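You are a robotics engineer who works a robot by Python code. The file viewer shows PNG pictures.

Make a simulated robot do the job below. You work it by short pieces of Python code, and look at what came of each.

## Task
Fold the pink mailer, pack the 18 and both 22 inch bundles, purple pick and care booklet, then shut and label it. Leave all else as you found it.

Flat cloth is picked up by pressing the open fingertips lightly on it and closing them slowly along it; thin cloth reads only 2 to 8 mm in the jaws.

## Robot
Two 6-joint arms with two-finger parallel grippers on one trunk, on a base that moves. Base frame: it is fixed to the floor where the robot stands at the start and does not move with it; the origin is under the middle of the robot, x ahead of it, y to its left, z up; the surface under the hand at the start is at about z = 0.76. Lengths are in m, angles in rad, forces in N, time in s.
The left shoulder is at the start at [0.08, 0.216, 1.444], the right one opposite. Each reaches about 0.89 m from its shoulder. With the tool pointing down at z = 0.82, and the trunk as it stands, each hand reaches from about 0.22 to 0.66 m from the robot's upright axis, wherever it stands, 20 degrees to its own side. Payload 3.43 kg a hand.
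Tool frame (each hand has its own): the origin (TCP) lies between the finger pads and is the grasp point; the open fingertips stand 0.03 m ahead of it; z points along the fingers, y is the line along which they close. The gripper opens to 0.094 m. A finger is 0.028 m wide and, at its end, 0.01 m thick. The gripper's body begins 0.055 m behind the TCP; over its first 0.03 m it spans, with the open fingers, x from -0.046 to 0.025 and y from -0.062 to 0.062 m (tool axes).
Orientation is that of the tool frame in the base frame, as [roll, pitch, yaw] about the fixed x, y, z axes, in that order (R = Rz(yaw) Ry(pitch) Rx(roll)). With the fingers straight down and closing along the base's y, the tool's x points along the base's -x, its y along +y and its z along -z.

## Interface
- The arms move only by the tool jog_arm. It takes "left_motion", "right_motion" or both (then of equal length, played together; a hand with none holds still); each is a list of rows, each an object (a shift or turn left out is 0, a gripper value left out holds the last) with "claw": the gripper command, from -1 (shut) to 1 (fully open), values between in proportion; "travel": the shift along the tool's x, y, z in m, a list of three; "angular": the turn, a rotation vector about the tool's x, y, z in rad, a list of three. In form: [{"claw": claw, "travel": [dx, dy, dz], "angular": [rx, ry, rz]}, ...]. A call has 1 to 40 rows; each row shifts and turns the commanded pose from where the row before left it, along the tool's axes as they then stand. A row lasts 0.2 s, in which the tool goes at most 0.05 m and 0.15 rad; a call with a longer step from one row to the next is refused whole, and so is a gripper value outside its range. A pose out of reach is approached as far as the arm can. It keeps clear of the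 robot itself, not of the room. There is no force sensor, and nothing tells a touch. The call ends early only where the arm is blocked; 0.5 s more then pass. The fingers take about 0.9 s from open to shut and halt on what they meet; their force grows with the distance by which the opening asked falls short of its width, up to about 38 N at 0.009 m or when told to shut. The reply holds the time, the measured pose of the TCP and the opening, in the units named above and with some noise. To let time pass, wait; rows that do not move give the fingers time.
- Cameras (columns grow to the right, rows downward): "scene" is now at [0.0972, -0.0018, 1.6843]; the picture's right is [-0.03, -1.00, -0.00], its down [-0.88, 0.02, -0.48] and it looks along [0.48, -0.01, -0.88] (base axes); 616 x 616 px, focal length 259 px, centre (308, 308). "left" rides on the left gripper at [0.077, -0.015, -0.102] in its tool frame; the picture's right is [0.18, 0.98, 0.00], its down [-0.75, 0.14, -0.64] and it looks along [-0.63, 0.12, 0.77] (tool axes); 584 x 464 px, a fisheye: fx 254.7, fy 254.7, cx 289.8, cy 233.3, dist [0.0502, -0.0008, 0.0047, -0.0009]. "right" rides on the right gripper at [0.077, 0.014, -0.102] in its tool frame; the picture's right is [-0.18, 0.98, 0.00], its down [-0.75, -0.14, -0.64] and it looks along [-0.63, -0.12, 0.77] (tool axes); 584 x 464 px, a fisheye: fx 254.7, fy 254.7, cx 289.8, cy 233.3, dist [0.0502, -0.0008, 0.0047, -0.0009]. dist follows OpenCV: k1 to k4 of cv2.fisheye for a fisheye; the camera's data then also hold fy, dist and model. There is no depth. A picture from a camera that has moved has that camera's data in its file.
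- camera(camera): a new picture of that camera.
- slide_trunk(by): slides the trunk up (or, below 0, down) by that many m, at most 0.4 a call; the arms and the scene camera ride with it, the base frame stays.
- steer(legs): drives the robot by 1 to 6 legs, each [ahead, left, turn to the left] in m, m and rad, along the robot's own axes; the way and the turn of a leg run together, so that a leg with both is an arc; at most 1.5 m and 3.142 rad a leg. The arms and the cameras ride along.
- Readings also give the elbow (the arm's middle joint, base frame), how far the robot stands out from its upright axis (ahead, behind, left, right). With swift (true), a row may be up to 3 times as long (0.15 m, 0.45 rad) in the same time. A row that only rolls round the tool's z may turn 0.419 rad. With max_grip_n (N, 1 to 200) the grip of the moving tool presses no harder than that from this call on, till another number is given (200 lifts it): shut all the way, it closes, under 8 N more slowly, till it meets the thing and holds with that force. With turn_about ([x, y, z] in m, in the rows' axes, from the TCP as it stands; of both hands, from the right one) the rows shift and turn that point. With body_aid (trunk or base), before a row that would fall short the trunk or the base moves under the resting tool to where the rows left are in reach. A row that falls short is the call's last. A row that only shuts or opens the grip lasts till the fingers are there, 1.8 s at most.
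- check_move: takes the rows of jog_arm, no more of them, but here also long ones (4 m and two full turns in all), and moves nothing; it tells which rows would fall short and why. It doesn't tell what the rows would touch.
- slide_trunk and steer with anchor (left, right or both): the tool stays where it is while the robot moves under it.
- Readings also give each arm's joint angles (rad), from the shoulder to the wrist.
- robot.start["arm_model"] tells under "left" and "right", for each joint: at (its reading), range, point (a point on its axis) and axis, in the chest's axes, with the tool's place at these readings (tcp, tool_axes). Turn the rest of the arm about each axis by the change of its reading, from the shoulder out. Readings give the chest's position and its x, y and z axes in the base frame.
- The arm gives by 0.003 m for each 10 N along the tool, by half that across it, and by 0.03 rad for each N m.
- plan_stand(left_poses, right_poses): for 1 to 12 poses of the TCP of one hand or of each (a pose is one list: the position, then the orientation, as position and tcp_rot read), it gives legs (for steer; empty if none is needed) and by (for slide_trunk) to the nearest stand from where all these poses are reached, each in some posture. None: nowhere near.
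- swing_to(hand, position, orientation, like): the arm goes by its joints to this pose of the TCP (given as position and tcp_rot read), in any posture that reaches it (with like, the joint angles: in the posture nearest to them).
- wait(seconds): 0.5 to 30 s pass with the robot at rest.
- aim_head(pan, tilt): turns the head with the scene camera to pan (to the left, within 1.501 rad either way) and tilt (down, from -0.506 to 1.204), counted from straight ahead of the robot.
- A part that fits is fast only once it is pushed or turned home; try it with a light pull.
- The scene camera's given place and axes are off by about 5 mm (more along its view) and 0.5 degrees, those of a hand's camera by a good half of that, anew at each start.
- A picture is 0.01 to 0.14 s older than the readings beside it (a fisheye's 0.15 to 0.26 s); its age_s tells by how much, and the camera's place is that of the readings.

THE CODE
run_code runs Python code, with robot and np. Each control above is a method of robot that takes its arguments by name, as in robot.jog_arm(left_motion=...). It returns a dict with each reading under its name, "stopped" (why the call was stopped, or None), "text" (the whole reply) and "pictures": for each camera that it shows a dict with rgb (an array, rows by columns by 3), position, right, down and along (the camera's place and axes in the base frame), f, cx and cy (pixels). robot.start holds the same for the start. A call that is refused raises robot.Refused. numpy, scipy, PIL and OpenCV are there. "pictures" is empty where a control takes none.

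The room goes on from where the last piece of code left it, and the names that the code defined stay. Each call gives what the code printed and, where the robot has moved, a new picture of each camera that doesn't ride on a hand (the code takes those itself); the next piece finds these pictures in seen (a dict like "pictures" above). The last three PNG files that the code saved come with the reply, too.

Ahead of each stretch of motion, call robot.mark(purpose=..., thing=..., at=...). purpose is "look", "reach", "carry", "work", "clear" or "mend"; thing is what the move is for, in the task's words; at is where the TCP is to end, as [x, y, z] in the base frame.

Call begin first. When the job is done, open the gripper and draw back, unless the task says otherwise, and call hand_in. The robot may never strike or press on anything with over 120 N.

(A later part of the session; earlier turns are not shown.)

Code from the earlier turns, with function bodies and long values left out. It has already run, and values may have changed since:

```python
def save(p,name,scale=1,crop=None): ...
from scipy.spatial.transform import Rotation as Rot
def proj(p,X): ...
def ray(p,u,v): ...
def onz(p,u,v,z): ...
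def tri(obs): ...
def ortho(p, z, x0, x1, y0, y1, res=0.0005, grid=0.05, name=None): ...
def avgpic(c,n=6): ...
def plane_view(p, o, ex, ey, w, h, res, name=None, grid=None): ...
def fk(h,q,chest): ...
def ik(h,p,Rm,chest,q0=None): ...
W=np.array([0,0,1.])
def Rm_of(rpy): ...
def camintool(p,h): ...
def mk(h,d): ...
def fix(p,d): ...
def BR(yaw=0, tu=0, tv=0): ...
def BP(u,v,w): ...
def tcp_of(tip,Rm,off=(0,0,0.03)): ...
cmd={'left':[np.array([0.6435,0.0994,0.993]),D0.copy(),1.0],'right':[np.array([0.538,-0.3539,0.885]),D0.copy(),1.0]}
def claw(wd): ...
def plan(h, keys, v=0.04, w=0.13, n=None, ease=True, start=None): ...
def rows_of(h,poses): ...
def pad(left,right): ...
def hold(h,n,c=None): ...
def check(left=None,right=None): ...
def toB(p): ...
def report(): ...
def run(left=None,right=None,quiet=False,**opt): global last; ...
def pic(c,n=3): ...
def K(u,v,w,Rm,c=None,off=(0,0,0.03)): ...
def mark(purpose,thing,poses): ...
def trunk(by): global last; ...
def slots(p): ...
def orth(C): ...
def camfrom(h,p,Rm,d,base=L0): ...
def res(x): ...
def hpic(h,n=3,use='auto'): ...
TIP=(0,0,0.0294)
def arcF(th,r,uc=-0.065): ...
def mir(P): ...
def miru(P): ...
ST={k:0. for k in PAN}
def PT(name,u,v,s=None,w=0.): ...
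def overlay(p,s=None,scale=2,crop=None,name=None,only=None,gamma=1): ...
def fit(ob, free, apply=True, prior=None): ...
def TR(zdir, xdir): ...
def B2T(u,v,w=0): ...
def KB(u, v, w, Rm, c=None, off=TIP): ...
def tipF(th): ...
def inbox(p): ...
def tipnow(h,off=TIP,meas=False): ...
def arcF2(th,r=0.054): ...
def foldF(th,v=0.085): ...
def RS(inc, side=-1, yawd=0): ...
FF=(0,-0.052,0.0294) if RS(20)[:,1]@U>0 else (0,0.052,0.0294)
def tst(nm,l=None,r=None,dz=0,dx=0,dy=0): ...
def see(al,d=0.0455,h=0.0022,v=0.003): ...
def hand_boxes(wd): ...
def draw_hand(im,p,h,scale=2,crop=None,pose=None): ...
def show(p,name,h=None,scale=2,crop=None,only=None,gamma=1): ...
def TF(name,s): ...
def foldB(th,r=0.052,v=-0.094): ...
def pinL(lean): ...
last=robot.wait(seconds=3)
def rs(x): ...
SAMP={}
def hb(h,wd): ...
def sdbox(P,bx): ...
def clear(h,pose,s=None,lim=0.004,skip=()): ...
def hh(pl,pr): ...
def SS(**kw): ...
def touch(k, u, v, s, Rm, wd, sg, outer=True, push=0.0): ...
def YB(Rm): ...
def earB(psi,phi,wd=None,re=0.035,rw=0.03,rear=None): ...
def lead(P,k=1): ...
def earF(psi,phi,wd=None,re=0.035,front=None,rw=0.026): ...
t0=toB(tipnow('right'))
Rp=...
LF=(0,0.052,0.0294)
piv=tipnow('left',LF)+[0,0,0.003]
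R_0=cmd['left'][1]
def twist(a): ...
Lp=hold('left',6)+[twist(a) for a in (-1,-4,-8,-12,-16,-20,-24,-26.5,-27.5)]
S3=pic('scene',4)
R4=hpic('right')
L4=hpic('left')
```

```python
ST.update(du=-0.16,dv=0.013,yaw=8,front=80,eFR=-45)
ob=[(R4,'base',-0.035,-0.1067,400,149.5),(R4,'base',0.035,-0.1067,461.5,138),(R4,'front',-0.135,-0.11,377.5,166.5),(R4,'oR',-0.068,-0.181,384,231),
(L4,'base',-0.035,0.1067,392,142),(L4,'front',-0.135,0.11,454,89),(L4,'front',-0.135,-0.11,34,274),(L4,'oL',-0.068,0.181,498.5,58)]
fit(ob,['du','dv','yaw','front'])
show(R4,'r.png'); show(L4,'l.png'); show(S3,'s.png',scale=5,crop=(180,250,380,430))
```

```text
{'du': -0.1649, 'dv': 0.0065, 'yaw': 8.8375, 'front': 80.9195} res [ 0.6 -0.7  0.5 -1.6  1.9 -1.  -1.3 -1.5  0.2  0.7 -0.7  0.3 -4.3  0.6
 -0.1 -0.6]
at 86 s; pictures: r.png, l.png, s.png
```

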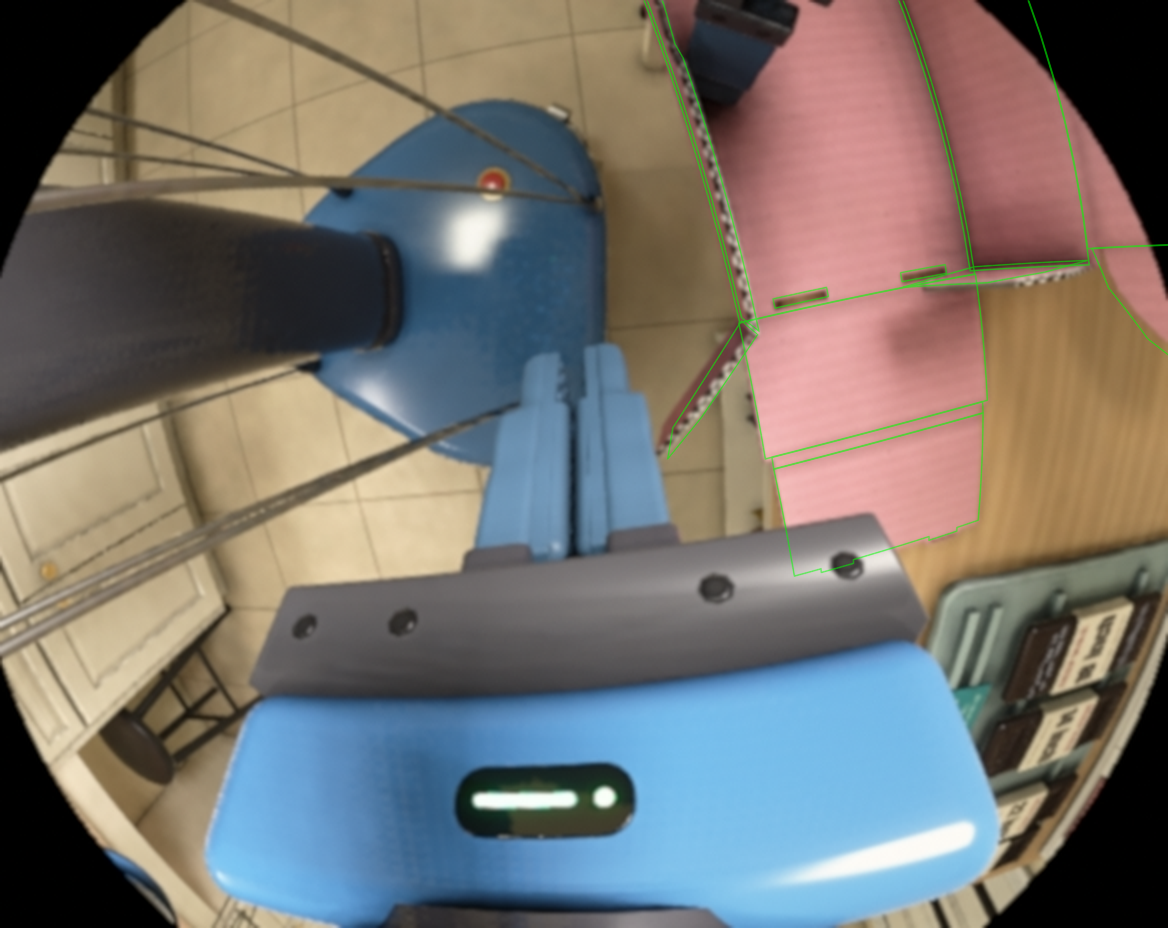

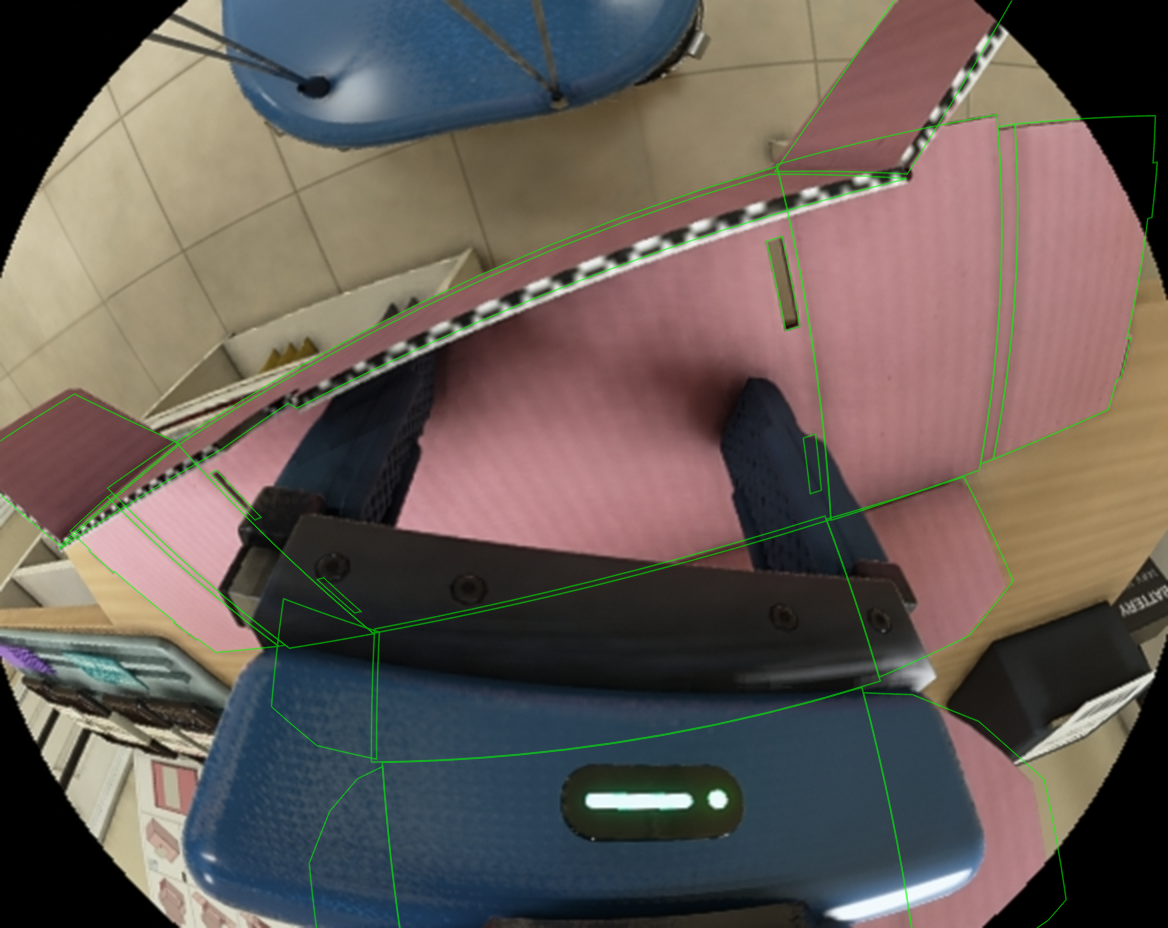

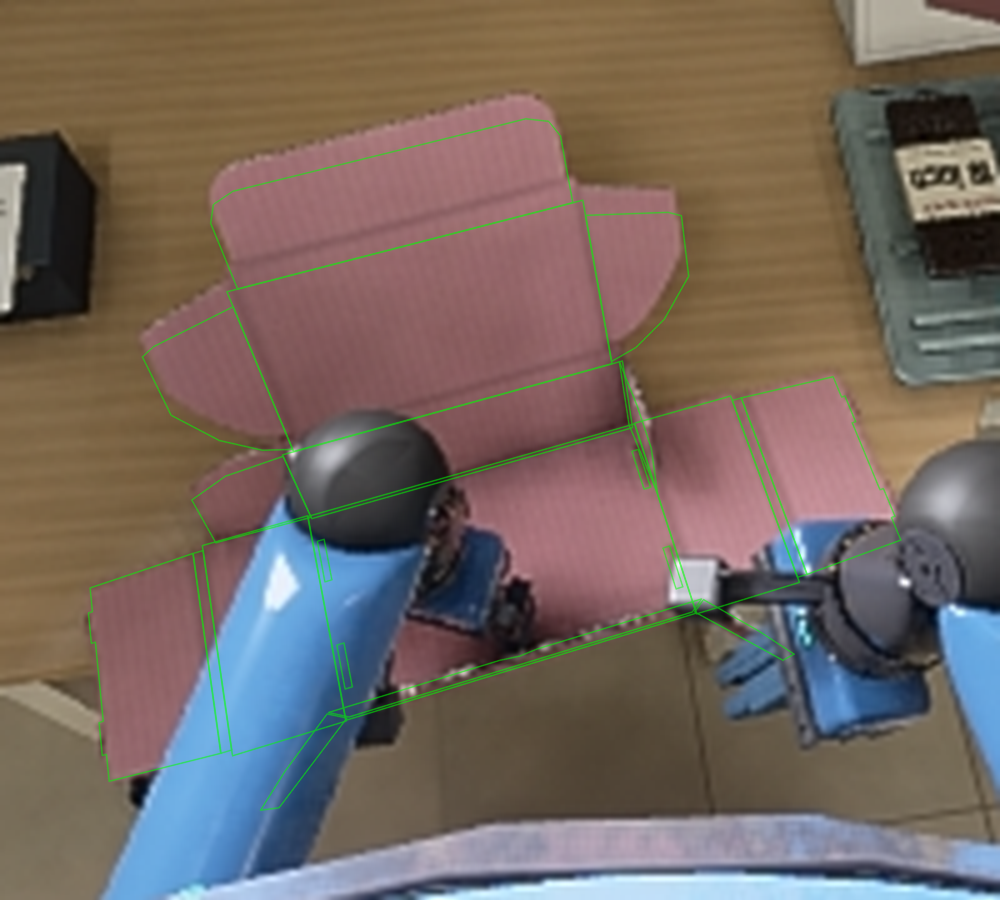

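```python
print(last["left joints allow a turn about the tool's z of"],last["right joints allow a turn about the tool's z of"])
ob2=[(S3,'lid',0.265,-0.097,180+570/5,250+181/5),(S3,'lid',0.265,0.097,180+226/5,250+265/5),(R4,'back',0.135,-0.11,1095/2,262/2),(R4,'eBR',0.0705,-0.172,923/2,287/2)]
fit(ob2,['back','lid','eBR'])
print('left tip in box',[np.round(inbox(tipnow('left',o)),4) for o in (LF,FF)], 'cmd w',toB(tipnow('left'))[2])
def dist(h,pose,s,k,parts=None):
    t,Rm,c=pose; Rp_,tp=TF(k,s); P=(SAMP[k]@Rp_.T+tp-t)@Rm
    return min(sdbox(P,bx).min() for n,bx in hb(h,(c+1)*0.047).items() if parts is None or n in parts)
def settle(h,pose,s,k,n,parts,gap=0.0):
    # slide the pose along n from far away till it rests on panel k
    a=0.03
    for i in range(40):
        d=dist(h,(pose[0]+a*n,pose[1],pose[2]),s,k,parts)-gap
        if d<0.0002: break
        a-=d
    return (pose[0]+a*n,pose[1],pose[2])
def ear(h,k,psi,phi,Rm,wd,sg,re=0.036,rw=0.04,other=None):
    wall='front' if k[1]=='F' else 'back'; su=-1 if k[1]=='F' else 1; sv=1 if k[2]=='L' else -1
    s=SS(**{wall:phi,k:psi})
    def one(wd):
        p=touch(k,su*(0.0675+rw),sv*(0.110+re),s,Rm,wd,sg)
        n=-TF(k,s)[0][:,2]; nm='+' if sg>0 else '-'
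        return settle(h,p,s,k,n,('tip'+nm,'fin'+nm),0.0003)
    if wd is None:
        p=one(0.05); padu=inbox(p[0]+Rm@np.array([0,sg*0.025,0.0295]))[0]; wd=max(abs(padu-other),0.005)
    return one(wd),s
seq=[(-58,81,82,0.012,0.044,None),(-40,83,82,0.014,0.044,None),(-20,86,80,0.018,0.043,None),(0,87,76,0.024,0.042,None),(20,87,71,0.032,0.04,None),(40,87,65,0.04,0.038,None),(58,86,59,0.048,0.036,None),(75,85,54,0.054,0.034,None),
(90,82,50,None,0.032,-0.085),(105,80,50,None,0.03,-0.080),(120,82,50,None,0.03,-0.076),(134,85,50,None,0.03,-0.073),(146,87,50,None,0.03,-0.071),(156,87,50,None,0.03,-0.070),(164,87,50,None,0.03,-0.070),(170,87,50,None,0.03,-0.070)]
EF=[]
for psi,phi,inc,wd,rw,ot in seq:
    p,s=ear('right','eFR',psi,phi,YB(RS(inc)),wd,1,re=0.036,rw=rw,other=ot); EF.append(p)
    print(psi,np.round(inbox(p[0]+p[1]@np.array(TIP)),4),'wd',round((p[2]+1)*.047,4),clear('right',p,s),hh(cmd['left'],p))
print(np.round(inbox(tipnow('right')),4))
print(check(right=plan('right',EF)))
```

```text
[2.967, -2.793] [1.047, -4.887]
{'back': 62.7828, 'lid': 0.1304, 'eBR': 87.7926} res [-1.2  0.3  2.1  0.2  1.2  0.2 -0.3  0.1]
left tip in box [array([ 0.0029,  0.089 , -0.0015]), array([-0.0543,  0.0022, -0.0015])] cmd w -0.0014999999999999458
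-58 [-0.127  -0.1109  0.0352] wd 0.012 {'eFR:tip+': 3.8, 'eFR:fin+': 0.4} (0.047, ('body', 'cam'))
-40 [-0.1204 -0.1272  0.0376] wd 0.014 {'eFR:tip+': 1.1, 'eFR:fin+': 0.4} (0.056, ('body', 'cam'))
-20 [-0.1072 -0.1401  0.0396] wd 0.018 {'eFR:tip+': 0.5, 'eFR:fin+': 0.8} (0.065, ('body', 'cam'))
0 [-0.0928 -0.146   0.0399] wd 0.024 {'eFR:tip+': 0.4, 'eFR:fin+': 1.0} (0.074, ('body', 'cam'))
20 [-0.087  -0.147   0.0384] wd 0.032 {'eFR:tip+': 0.4, 'eFR:fin+': 0.6} (0.085, ('body', 'cam'))
40 [-0.0798 -0.1445  0.037 ] wd 0.04 {'eFR:tip+': 0.4, 'eFR:fin+': 1.9} (0.097, ('wrist', 'cam'))
58 [-0.0748 -0.1387  0.0359] wd 0.048 {'eFR:tip+': 0.4} (0.105, ('wrist', 'cam'))
75 [-0.0711 -0.1306  0.0349] wd 0.054 {'eFR:tip+': 0.3} (0.105, ('fin-', 'tip+'))
90 [-0.0633 -0.1199  0.035 ] wd 0.0434 {'eFR:tip+': 0.4} (0.095, ('fin-', 'tip+'))
105 [-0.0607 -0.1093  0.0343] wd 0.0386 {'front:tip-': 3.0, 'front:fin-': 2.9, 'eFR:tip+': 0.5, 'eFR:tip-': 2.1, 'eFR:fin-': 2.9} (0.084, ('fin-', 'tip+'))
120 [-0.0588 -0.0999  0.033 ] wd 0.0344 {'front:tip-': 1.1, 'front:fin-': -0.0, 'eFR:tip+': 0.5, 'eFR:tip-': 0.5, 'eFR:fin-': -1.1} (0.075, ('fin-', 'tip+'))
134 [-0.0584 -0.0911  0.0309] wd 0.0292 {'front:tip-': 1.6, 'front:fin-': 0.5, 'eFR:tip+': 0.4, 'eFR:tip-': 1.0, 'eFR:fin-': -0.9} (0.066, ('fin-', 'tip+'))
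146 [-0.0593 -0.0847  0.0296] wd 0.0234 {'front:tip-': 1.6, 'front:fin-': 0.9, 'eFR:tip+': 0.4, 'eFR:tip-': 0.8, 'eFR:fin-': -0.7} (0.06, ('fin-', 'tip+'))
156 [-0.0614 -0.0802  0.0294] wd 0.0171 {'front:tip-': 0.6, 'front:fin-': -0.1, 'eFR:tip+': 0.4, 'eFR:tip-': 2.1, 'eFR:fin-': -1.8} (0.055, ('fin-', 'tip+'))
164 [-0.0642 -0.0772  0.0291] wd 0.0115 {'front:tip-': 0.7, 'front:fin-': -0.1, 'eFR:tip+': 0.3, 'eFR:tip-': 2.4, 'eFR:fin-': -1.8} (0.052, ('fin-', 'tip+'))
170 [-0.0664 -0.0755  0.0288] wd 0.0072 {'front:tip-': 0.5, 'front:fin-': -0.1, 'eFR:tip+': 0.3, 'eFR:fin+': 3.2, 'eFR:tip-': 1.4, 'eFR:fin-': -1.8} (0.051, ('fin-', 'tip+'))
[-0.1389 -0.1115  0.092 ]
every row is in reach
at 86 s; pictures: scene
```

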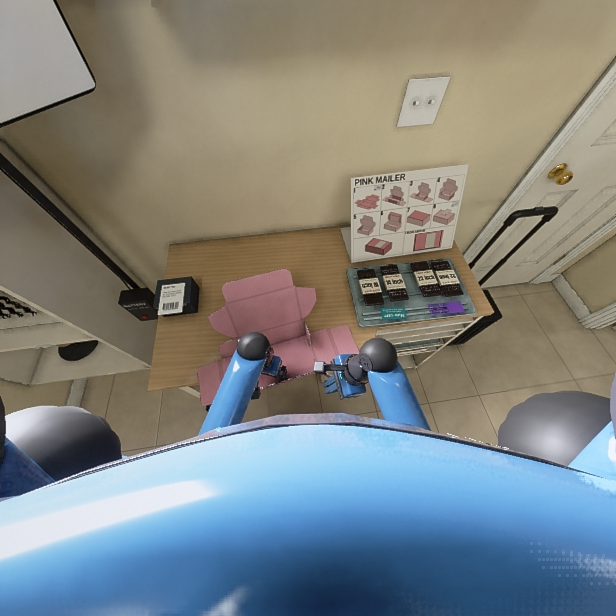

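```python
P=plan('right',EF[:5],v=0.016,w=0.07)
print(len(P)); 
for p in P[:6]: print(clear('right',p,lim=0.003))
pl=(cmd['left'][0]-0.0025*W,cmd['left'][1],1)
mark('work','pink mailer: front right ear',P)
run(left=plan('left',[pl],n=3),right=lead(P))
R5=hpic('right'); L5=hpic('left'); ST.update(front=87,eFR=20)
show(R5,'r.png','right'); show(L5,'l.png')
```

```text
11
{}
{}
{}
{}
{}
{'eFR:tip+': 0.1, 'eFR:fin+': 0.7}
left tip(box) [-0.1958  0.0466  0.0023] meas-cmd [ 0.0015 -0.0009  0.0069] rot err [-0.1 -0.2  0.7] w 0.0921 q [-0.37 -0.3   0.    2.05  0.   -1.75  0.07]
right tip(box) [-0.2279 -0.1522  0.0378] meas-cmd [ 0.0003 -0.0004 -0.0001] rot err [ 0.2 -0.3  0.1] w 0.0316 q [-0.26 -0.28  0.    2.11  0.34 -1.81  1.64]
chest [-0.0015, 0.0005, 1.3338] t 89.0
at 89 s; pictures: scene, r.png, l.png
```

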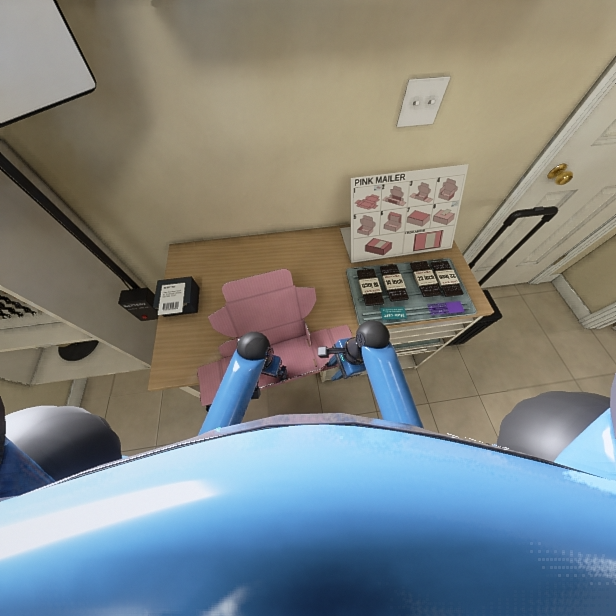

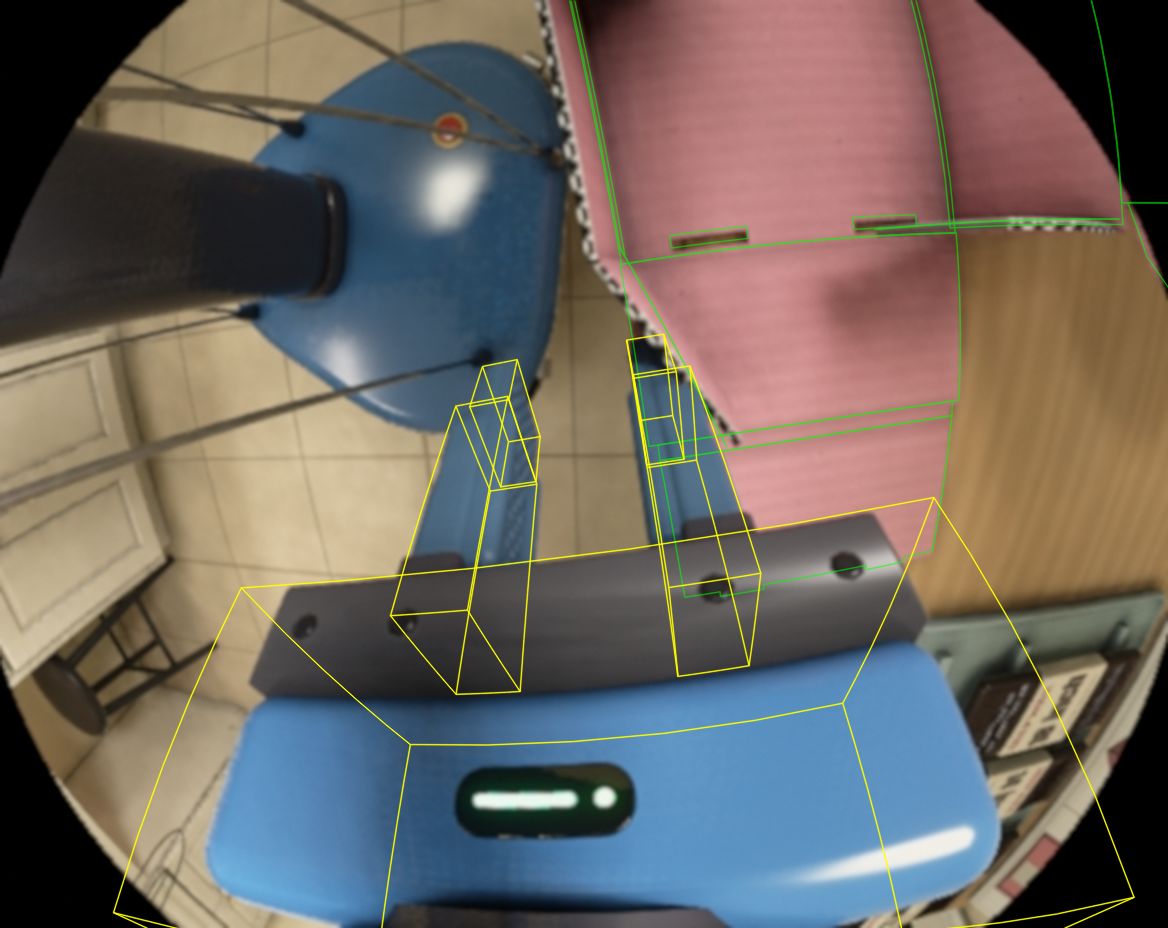

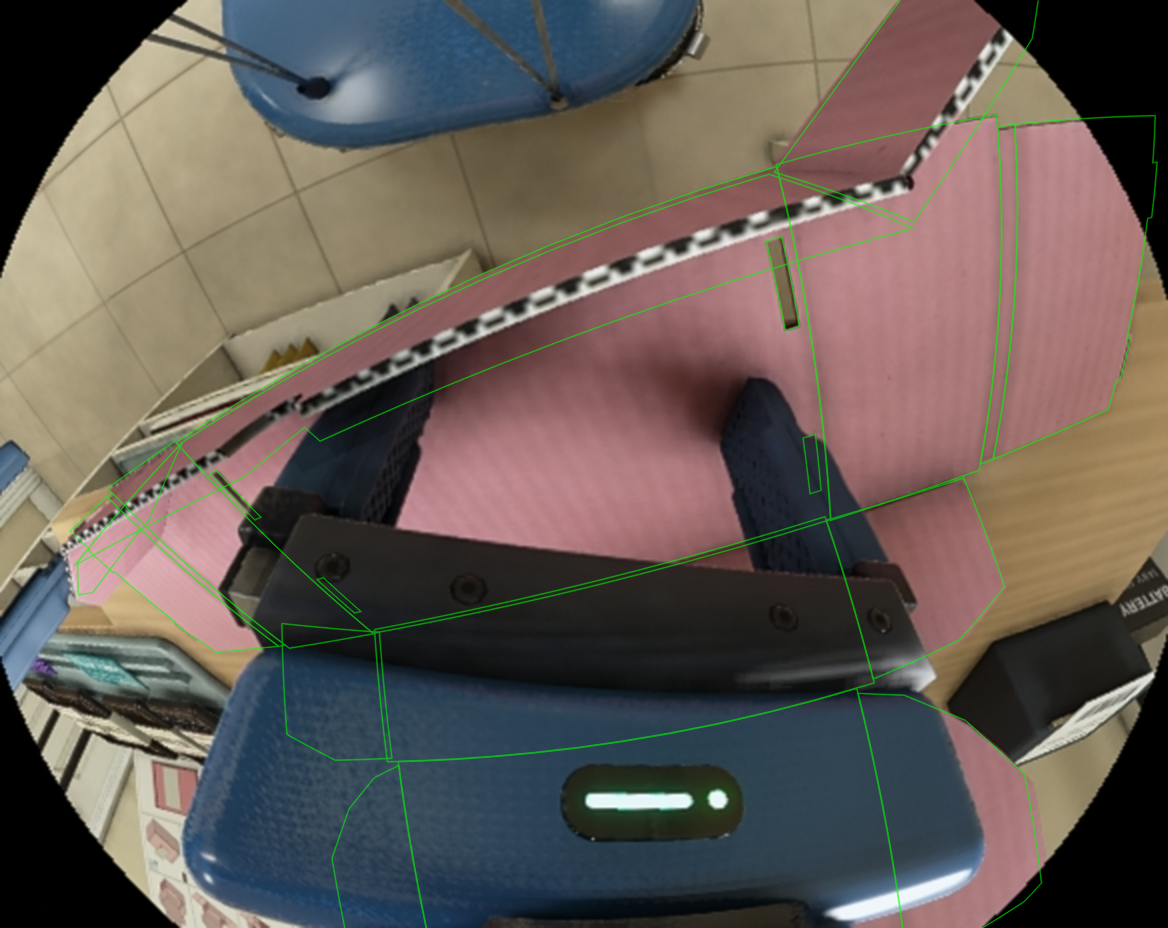

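```python
ST.update(front=81.5,eFR=28)
lp=(np.array(last['left_position']),Rm_of(last['left_tcp_rot']),1)
for f in (80,82,84,86): print(f,clear('left',lp,SS(front=f),lim=0.003))
seq=[(46,81.5,65,0.04,0.038,None),(62,81.5,59,0.048,0.036,None),(77,81,54,0.054,0.034,None),
(91,80,50,None,0.032,-0.088),(105,78,50,None,0.03,-0.084),(120,78,50,None,0.03,-0.081),(134,79,50,None,0.03,-0.079),(146,80,50,None,0.03,-0.078),(156,80,50,None,0.03,-0.0775),(164,80,50,None,0.03,-0.0775),(170,80,50,None,0.03,-0.0775)]
EF=[]
for psi,phi,inc,wd,rw,ot in seq:
    p,s=ear('right','eFR',psi,phi,YB(RS(inc)),wd,1,re=0.036,rw=rw,other=ot); EF.append(p)
    print(psi,np.round(inbox(p[0]+p[1]@np.array(TIP)),4),'wd',round((p[2]+1)*.047,4),clear('right',p,s),hh(cmd['left'],p))
```

```text
80 {'front:tip-': 1.6, 'front:fin-': 1.6}
82 {'front:tip-': 1.6, 'front:fin-': 0.8}
84 {'front:tip-': 1.4, 'front:fin-': 0.0}
86 {'front:tip-': 1.3, 'front:fin-': -0.8}
46 [-0.0804 -0.1431  0.0386] wd 0.04 {'eFR:tip+': 0.4, 'eFR:fin+': 2.0} (0.096, ('wrist', 'cam'))
62 [-0.0759 -0.1369  0.0378] wd 0.048 {'eFR:tip+': 0.4} (0.104, ('wrist', 'cam'))
77 [-0.073  -0.1292  0.0369] wd 0.054 {'eFR:tip+': 0.4} (0.103, ('fin-', 'tip+'))
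91 [-0.0653 -0.1194  0.0361] wd 0.0453 {'eFR:tip+': 0.4} (0.094, ('fin-', 'tip+'))
105 [-0.0634 -0.1092  0.0353] wd 0.0413 {'eFR:tip+': 0.4, 'eFR:tip-': 3.6, 'eFR:fin-': 3.7} (0.084, ('fin-', 'tip+'))
120 [-0.0626 -0.0996  0.035 ] wd 0.0368 {'front:tip-': 1.3, 'front:fin-': 0.3, 'eFR:tip+': 0.4, 'eFR:tip-': 1.0, 'eFR:fin-': -0.7} (0.074, ('fin-', 'tip+'))
134 [-0.0635 -0.0903  0.0336] wd 0.0309 {'front:tip-': 1.0, 'front:fin-': -0.5, 'eFR:tip+': 0.5, 'eFR:tip-': 1.6, 'eFR:fin-': -1.7} (0.065, ('fin-', 'tip+'))
146 [-0.0652 -0.0842  0.0323] wd 0.0257 {'front:tip-': 1.1, 'front:fin-': -0.3, 'eFR:tip+': 0.5, 'eFR:tip-': 2.5, 'eFR:fin-': -1.7} (0.059, ('fin-', 'tip+'))
156 [-0.0676 -0.0798  0.0314] wd 0.0197 {'front:tip-': 0.9, 'front:fin-': -0.8, 'eFR:tip+': 0.3, 'eFR:fin-': -2.3} (0.055, ('fin-', 'tip+'))
164 [-0.0704 -0.0769  0.0304] wd 0.0143 {'front:tip-': 1.2, 'front:fin-': -0.8, 'eFR:tip+': 0.3, 'eFR:fin-': -2.3} (0.052, ('fin-', 'tip+'))
170 [-0.0725 -0.0754  0.0297] wd 0.01 {'front:tip+': 3.2, 'front:tip-': 1.2, 'front:fin-': -0.8, 'eFR:tip+': 0.3, 'eFR:fin-': -2.3} (0.051, ('fin-', 'tip+'))
at 89 s; pictures: none, as the robot has not moved
```

```python
P=plan('right',EF,v=0.012,w=0.07)
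print(len(P))
mark('work','pink mailer: front right ear',P)
run(right=lead(P))
R6=hpic('right'); L6=hpic('left'); ST.update(front=81,eFR=168)
show(R6,'r.png','right'); show(L6,'l.png')
```

```text
11
left tip(box) [-0.1957  0.0472  0.0019] meas-cmd [ 0.0012 -0.0005  0.0065] rot err [ 0.3 -0.7  0.3] w 0.0923 q [-0.37 -0.3   0.    2.05 -0.01 -1.74  0.07]
right tip(box) [-0.2246 -0.0789  0.0299] meas-cmd [ 0.0002 -0.0002  0.0007] rot err [ 0.1 -0.3 -0.1] w 0.0106 q [-0.25 -0.25  0.    1.92  0.7  -1.66  1.62]
chest [-0.0013, 0.0008, 1.3338] t 91.8
at 92 s; pictures: scene, r.png, l.png
```

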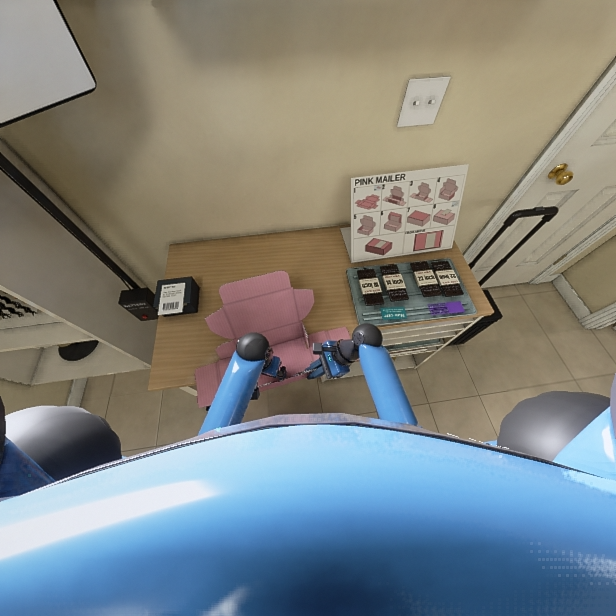

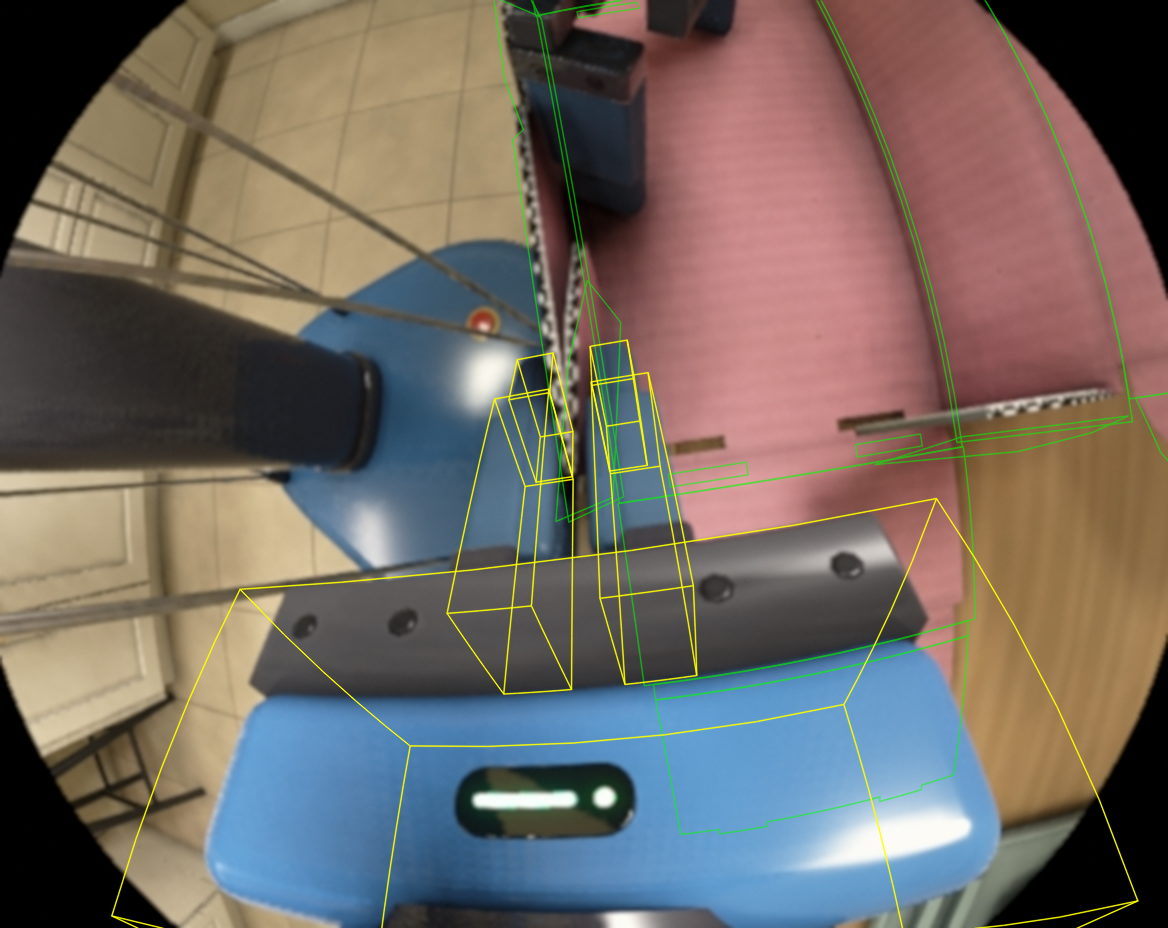

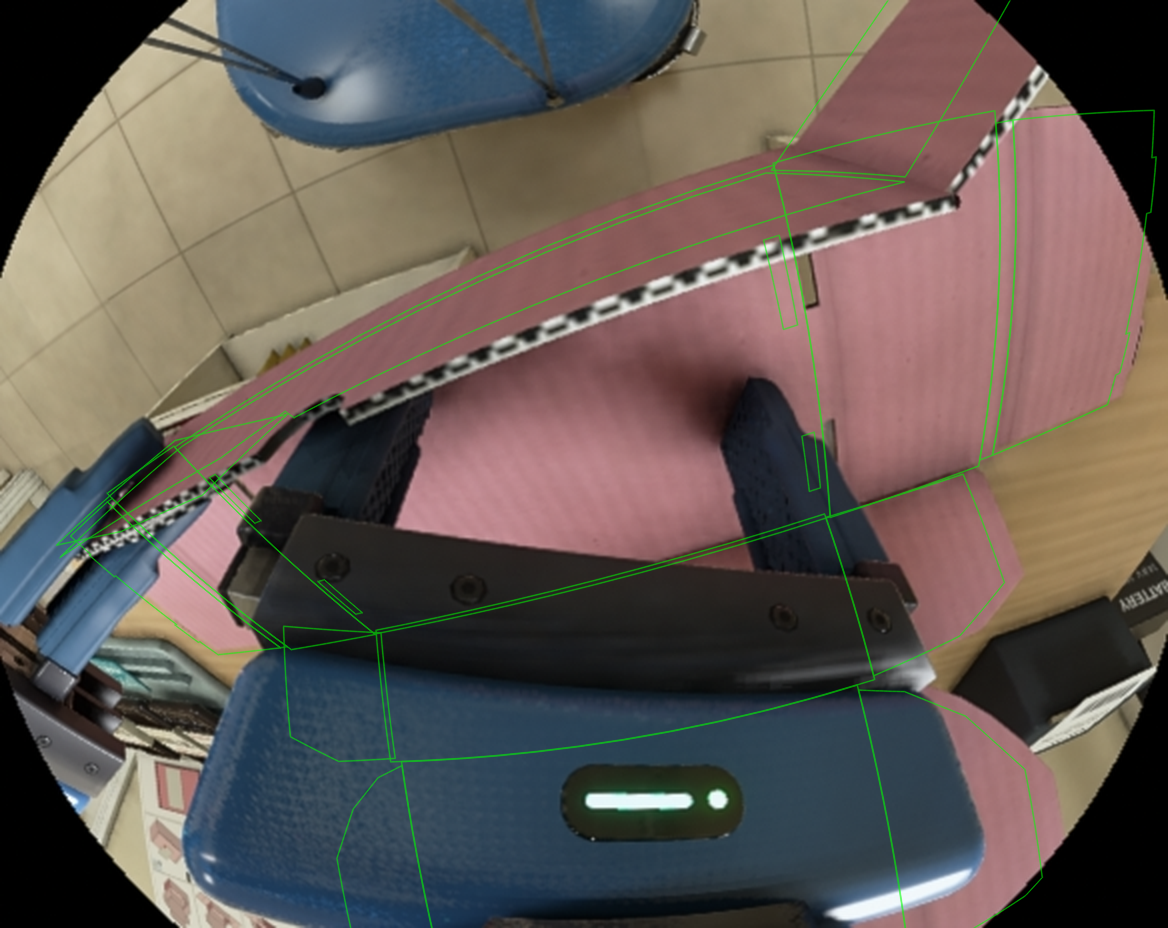

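```python
ob=[(R6,'base',-0.021,-0.1067,724/2,441/2),(R6,'base',0.035,-0.1067,872/2,421/2),(L6,'base',-0.021,0.1067,811/2,306/2),(L6,'front',-0.135,0.11,957/2,205/2),(L6,'base',0.021,0.109,833/2,420/2)]
fit(ob,['du','dv','yaw','front'])
show(R6,'r.png'); show(L6,'l.png')
s0=dict(ST)
ST.update(du=-0.168,dv=0.012,yaw=0)
for lean in (60,50,40,20,0):
    tst('lift lean %d'%lean,r=KB(-0.048,-0.24,-0.025,BR(0,0,-lean),-1))
for lean in (70,60,50,40,20,0):
    tst('roll lean %d'%lean,r=KB(0,-0.10,0.08,BR(0,0,-lean),0))
ST.update(s0)
```

```text
{'du': -0.1711, 'dv': 0.0137, 'yaw': 8.3766, 'front': 88.8478} res [ 1.7  3.4  0.3  2.7  1.6  0.2  1.6 -0.1  0.8 -2.1]
lift lean 60: right [ 0.47 -0.09  0.    1.41  0.87 -1.92 -0.55] e=0.000  
      every row is in reach
lift lean 50: right [ 0.4  -0.16  0.    1.58  0.76 -1.86 -0.46] e=0.000  
      every row is in reach
lift lean 40: right [ 0.31 -0.21  0.    1.72  0.64 -1.79 -0.38] e=0.000  
      every row is in reach
lift lean 20: right [ 0.06 -0.28  0.    1.91  0.35 -1.68 -0.15] e=0.000  
      every row is in reach
lift lean 0: right [-0.26 -0.29  0.    1.96  0.   -1.67  0.14] e=0.000  
      every row is in reach
roll lean 70: right [ 0.03 -0.14  0.    1.68  1.21 -1.7  -0.09] e=0.000  
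      every row is in reach
roll lean 60: right [-0.03 -0.16  0.    1.81  1.05 -1.69  0.02] e=0.000  
      every row is in reach
roll lean 50: right [-0.11 -0.16  0.    1.91  0.88 -1.7   0.13] e=0.000  
      every row is in reach
roll lean 40: right [-0.2  -0.15  0.    1.99  0.71 -1.73  0.24] e=0.000  
      every row is in reach
roll lean 20: right [-0.43 -0.08  0.    2.06  0.35 -1.85  0.43] e=0.000  
      every row is in reach
roll lean 0: right [-0.65  0.01  0.    2.    0.   -2.01  0.53] e=0.002  
      every row is in reach
at 92 s; pictures: scene, r.png, l.png
```

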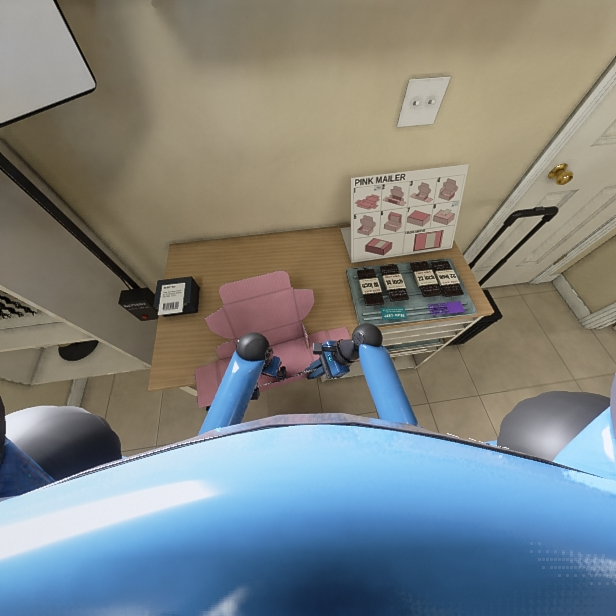

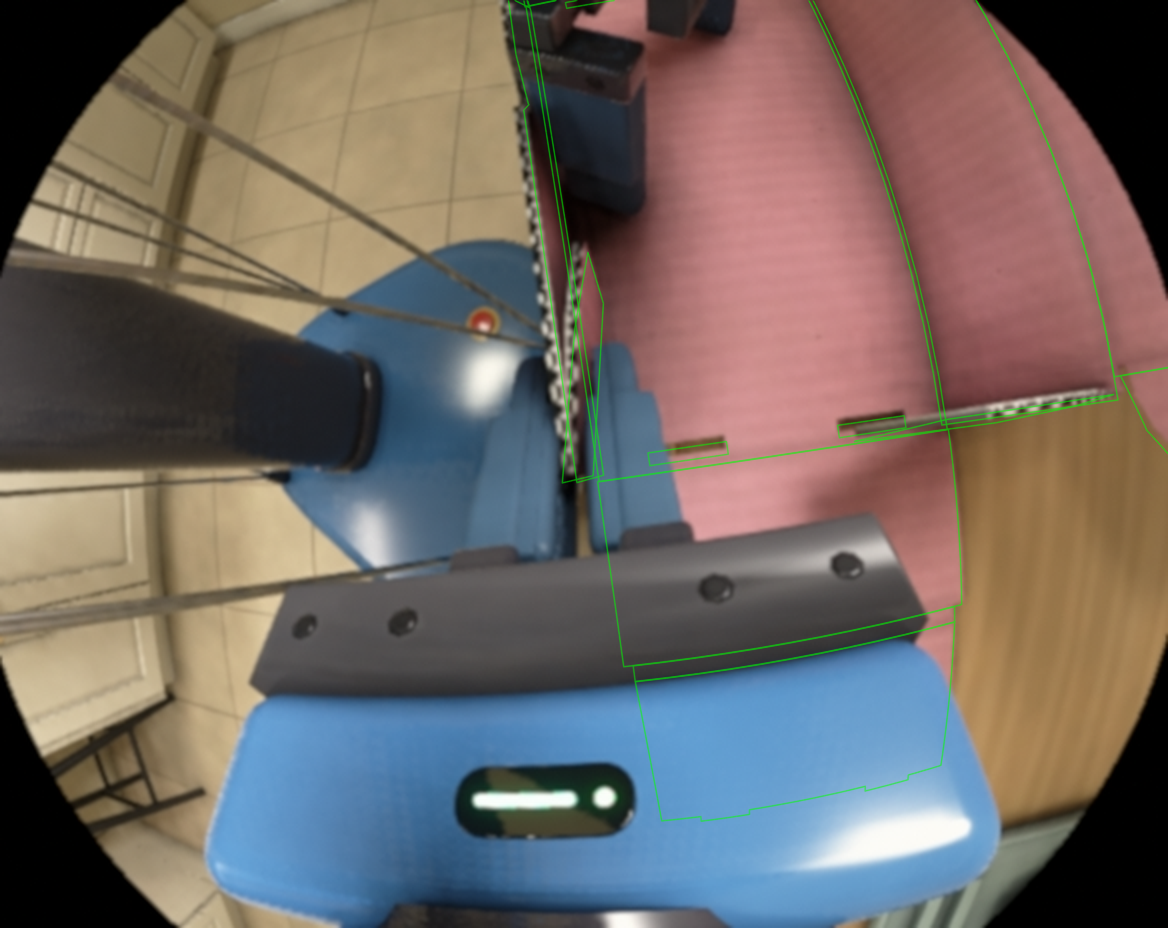

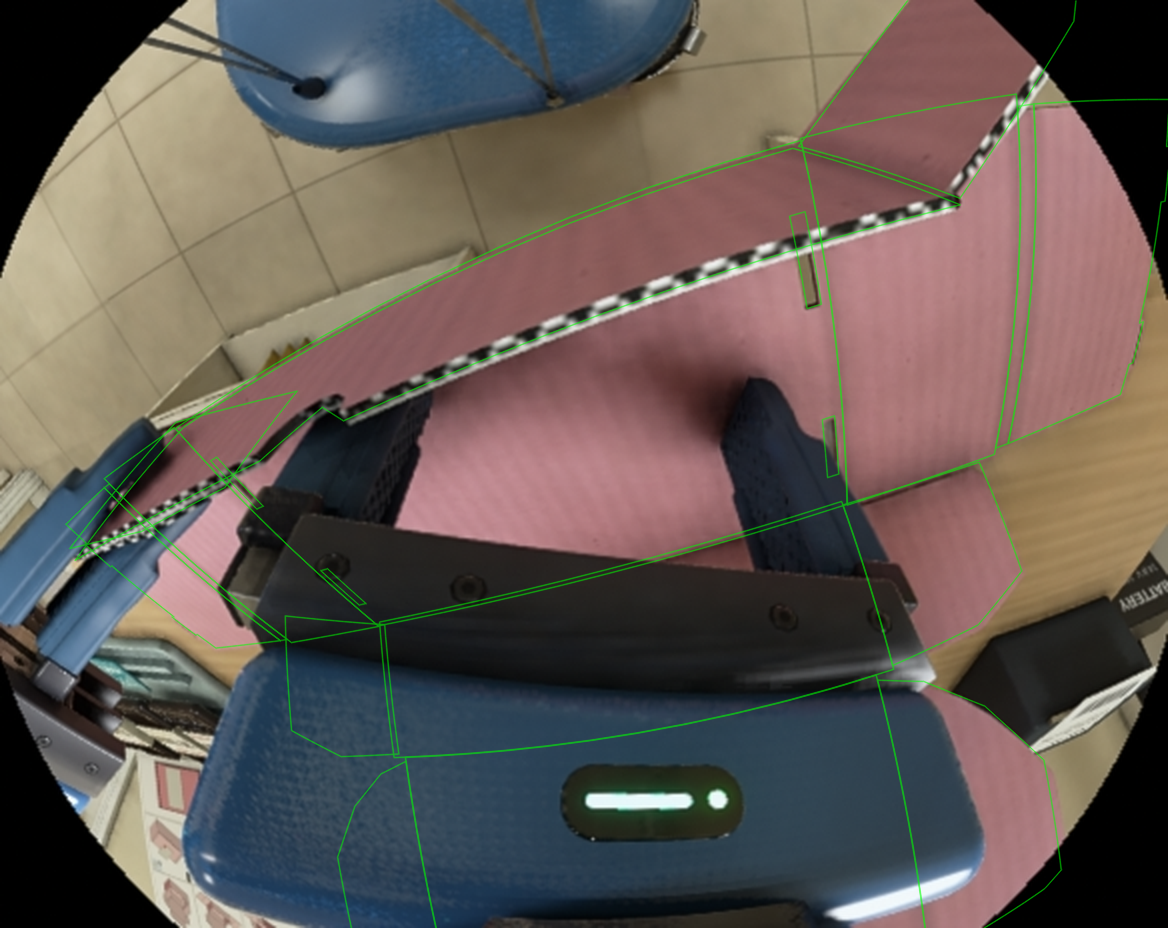

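```python
def moved(pose,s0,s1):
    R0_,t0=TF('base',s0); R1,t1=TF('base',s1); D=R1@R0_.T
    return (D@(pose[0]-t0)+t1,D@pose[1],pose[2])
s0=dict(ST); s1=SS(du=-0.166,dv=0.012,yaw=-1.0)
pr=moved(cmd['right'],s0,s1)
ST.update(s1)
up=(cmd['left'][0]+0.012*W,cmd['left'][1],1)
PL=plan('left',[up],n=2)
PL+=plan('left',[KB(0.0,0.049,0.009,BR(0),1)],start=PL[-1],n=6)
PL+=plan('left',[KB(0.0,0.049,-0.006,BR(0),1)],start=PL[-1],n=3)
PR=hold('right',3,claw(0.006))
PR+=plan('right',[(pr[0],pr[1],claw(0.006))],start=PR[-1],n=5)
print(check(PL,PR)); print([hh(a,b)[0] for a,b in zip(PL,PR)])
mark('carry','pink mailer',PR)
run(left=PL,right=PR)
R7=hpic('right'); L7=hpic('left')
show(R7,'r.png'); show(L7,'l.png')
```

```text
every row is in reach
[0.052, 0.052, 0.053, 0.057, 0.061, 0.064, 0.068, 0.071]
left tip(box) [-0.1643  0.0599  0.0017] meas-cmd [ 0.0008 -0.0011  0.0083] rot err [ 0.  -0.1  0.2] w 0.094 q [-0.27 -0.23  0.    1.99  0.   -1.76  0.38]
right tip(box) [-0.2353 -0.07    0.029 ] meas-cmd [-0.0012  0.0003 -0.0003] rot err [ 0.3 -0.4  0. ] w 0.0089 q [-0.3  -0.34  0.    1.99  0.69 -1.5   1.76]
chest [-0.0025, -0.0001, 1.3347] t 94.3
at 94 s; pictures: scene, r.png, l.png
```

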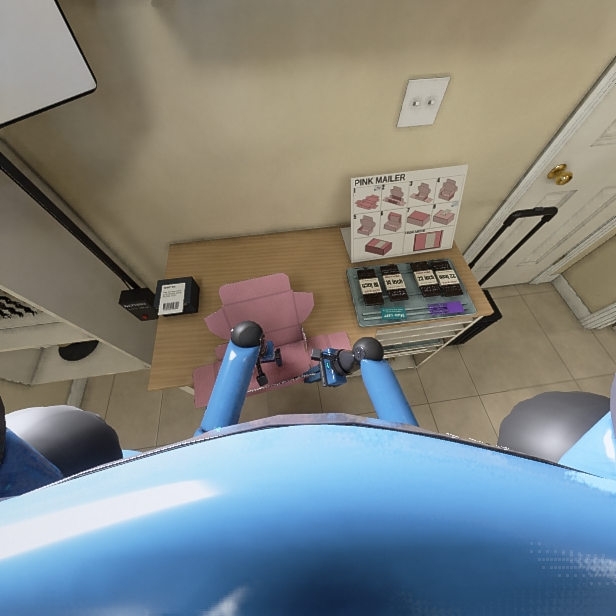

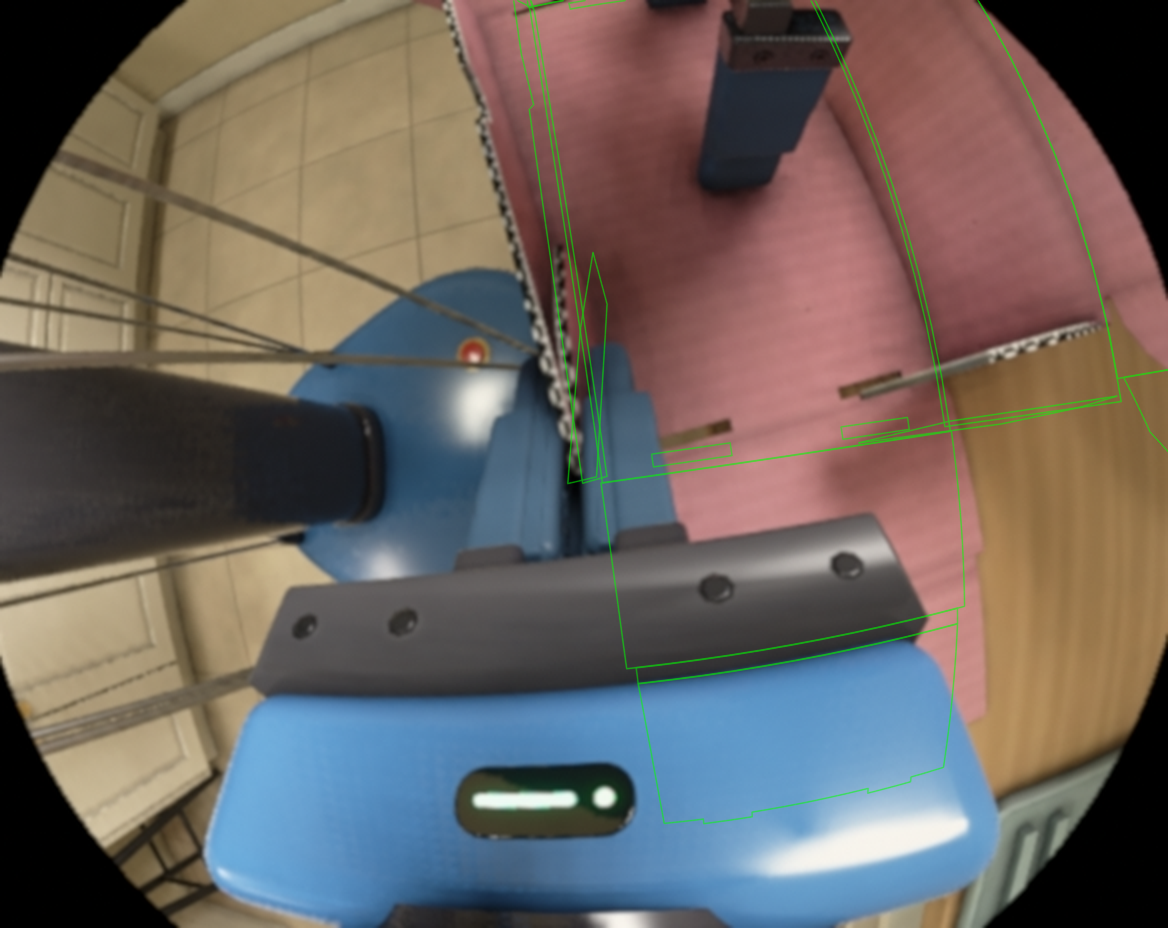

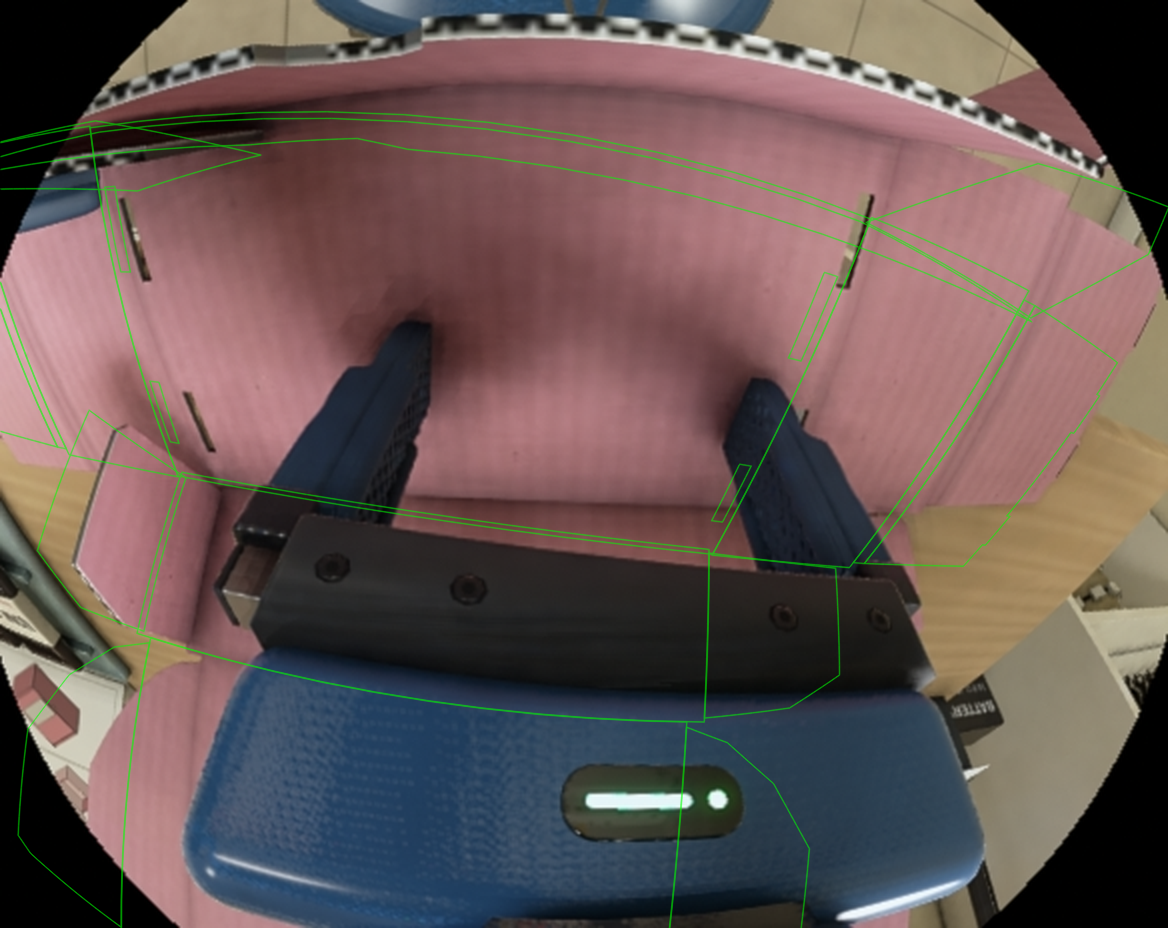

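```python
ob=[(R7,'base',-0.021,-0.1067,731/2,426/2),(R7,'base',0.035,-0.1067,871/2,385/2),(L7,'base',-0.035,-0.1067,134/2,240/2),(L7,'base',0.035,-0.1067,199/2,421/2),(L7,'base',-0.035,0.1067,857/2,242/2),(L7,'front',-0.135,0.11,1103/2,178/2),(L7,'oL',-0.068,0.181,1066/2,196/2)]
fit(ob,['du','dv','yaw','front'])
show(R7,'r.png'); show(L7,'l.png')
for k,u,v in (('iR',-0.061,-0.2535),('oR',-0.068,-0.181),('iL',-0.061,0.2535)): print(k,np.round(toB(PT(k,u,v)),4))
print([np.round(inbox(tipnow('left',o)),4) for o in (LF,FF)])
```

```text
{'du': -0.1775, 'dv': 0.022, 'yaw': 6.3748, 'front': 87.2145} res [ 1.5 -0.1  1.3  0.8 -0.9 -1.3 -1.1  0.4  0.7  0.5 -0.4 -0.1  3.5  0.3]
iR [-0.2099 -0.2368  0.    ]
oR [-0.2249 -0.1655  0.    ]
iL [-0.2662  0.2671  0.    ]
[array([ 0.0232,  0.089 , -0.006 ]), array([ 0.0099, -0.0141, -0.006 ])]
at 94 s; pictures: r.png, l.png
```

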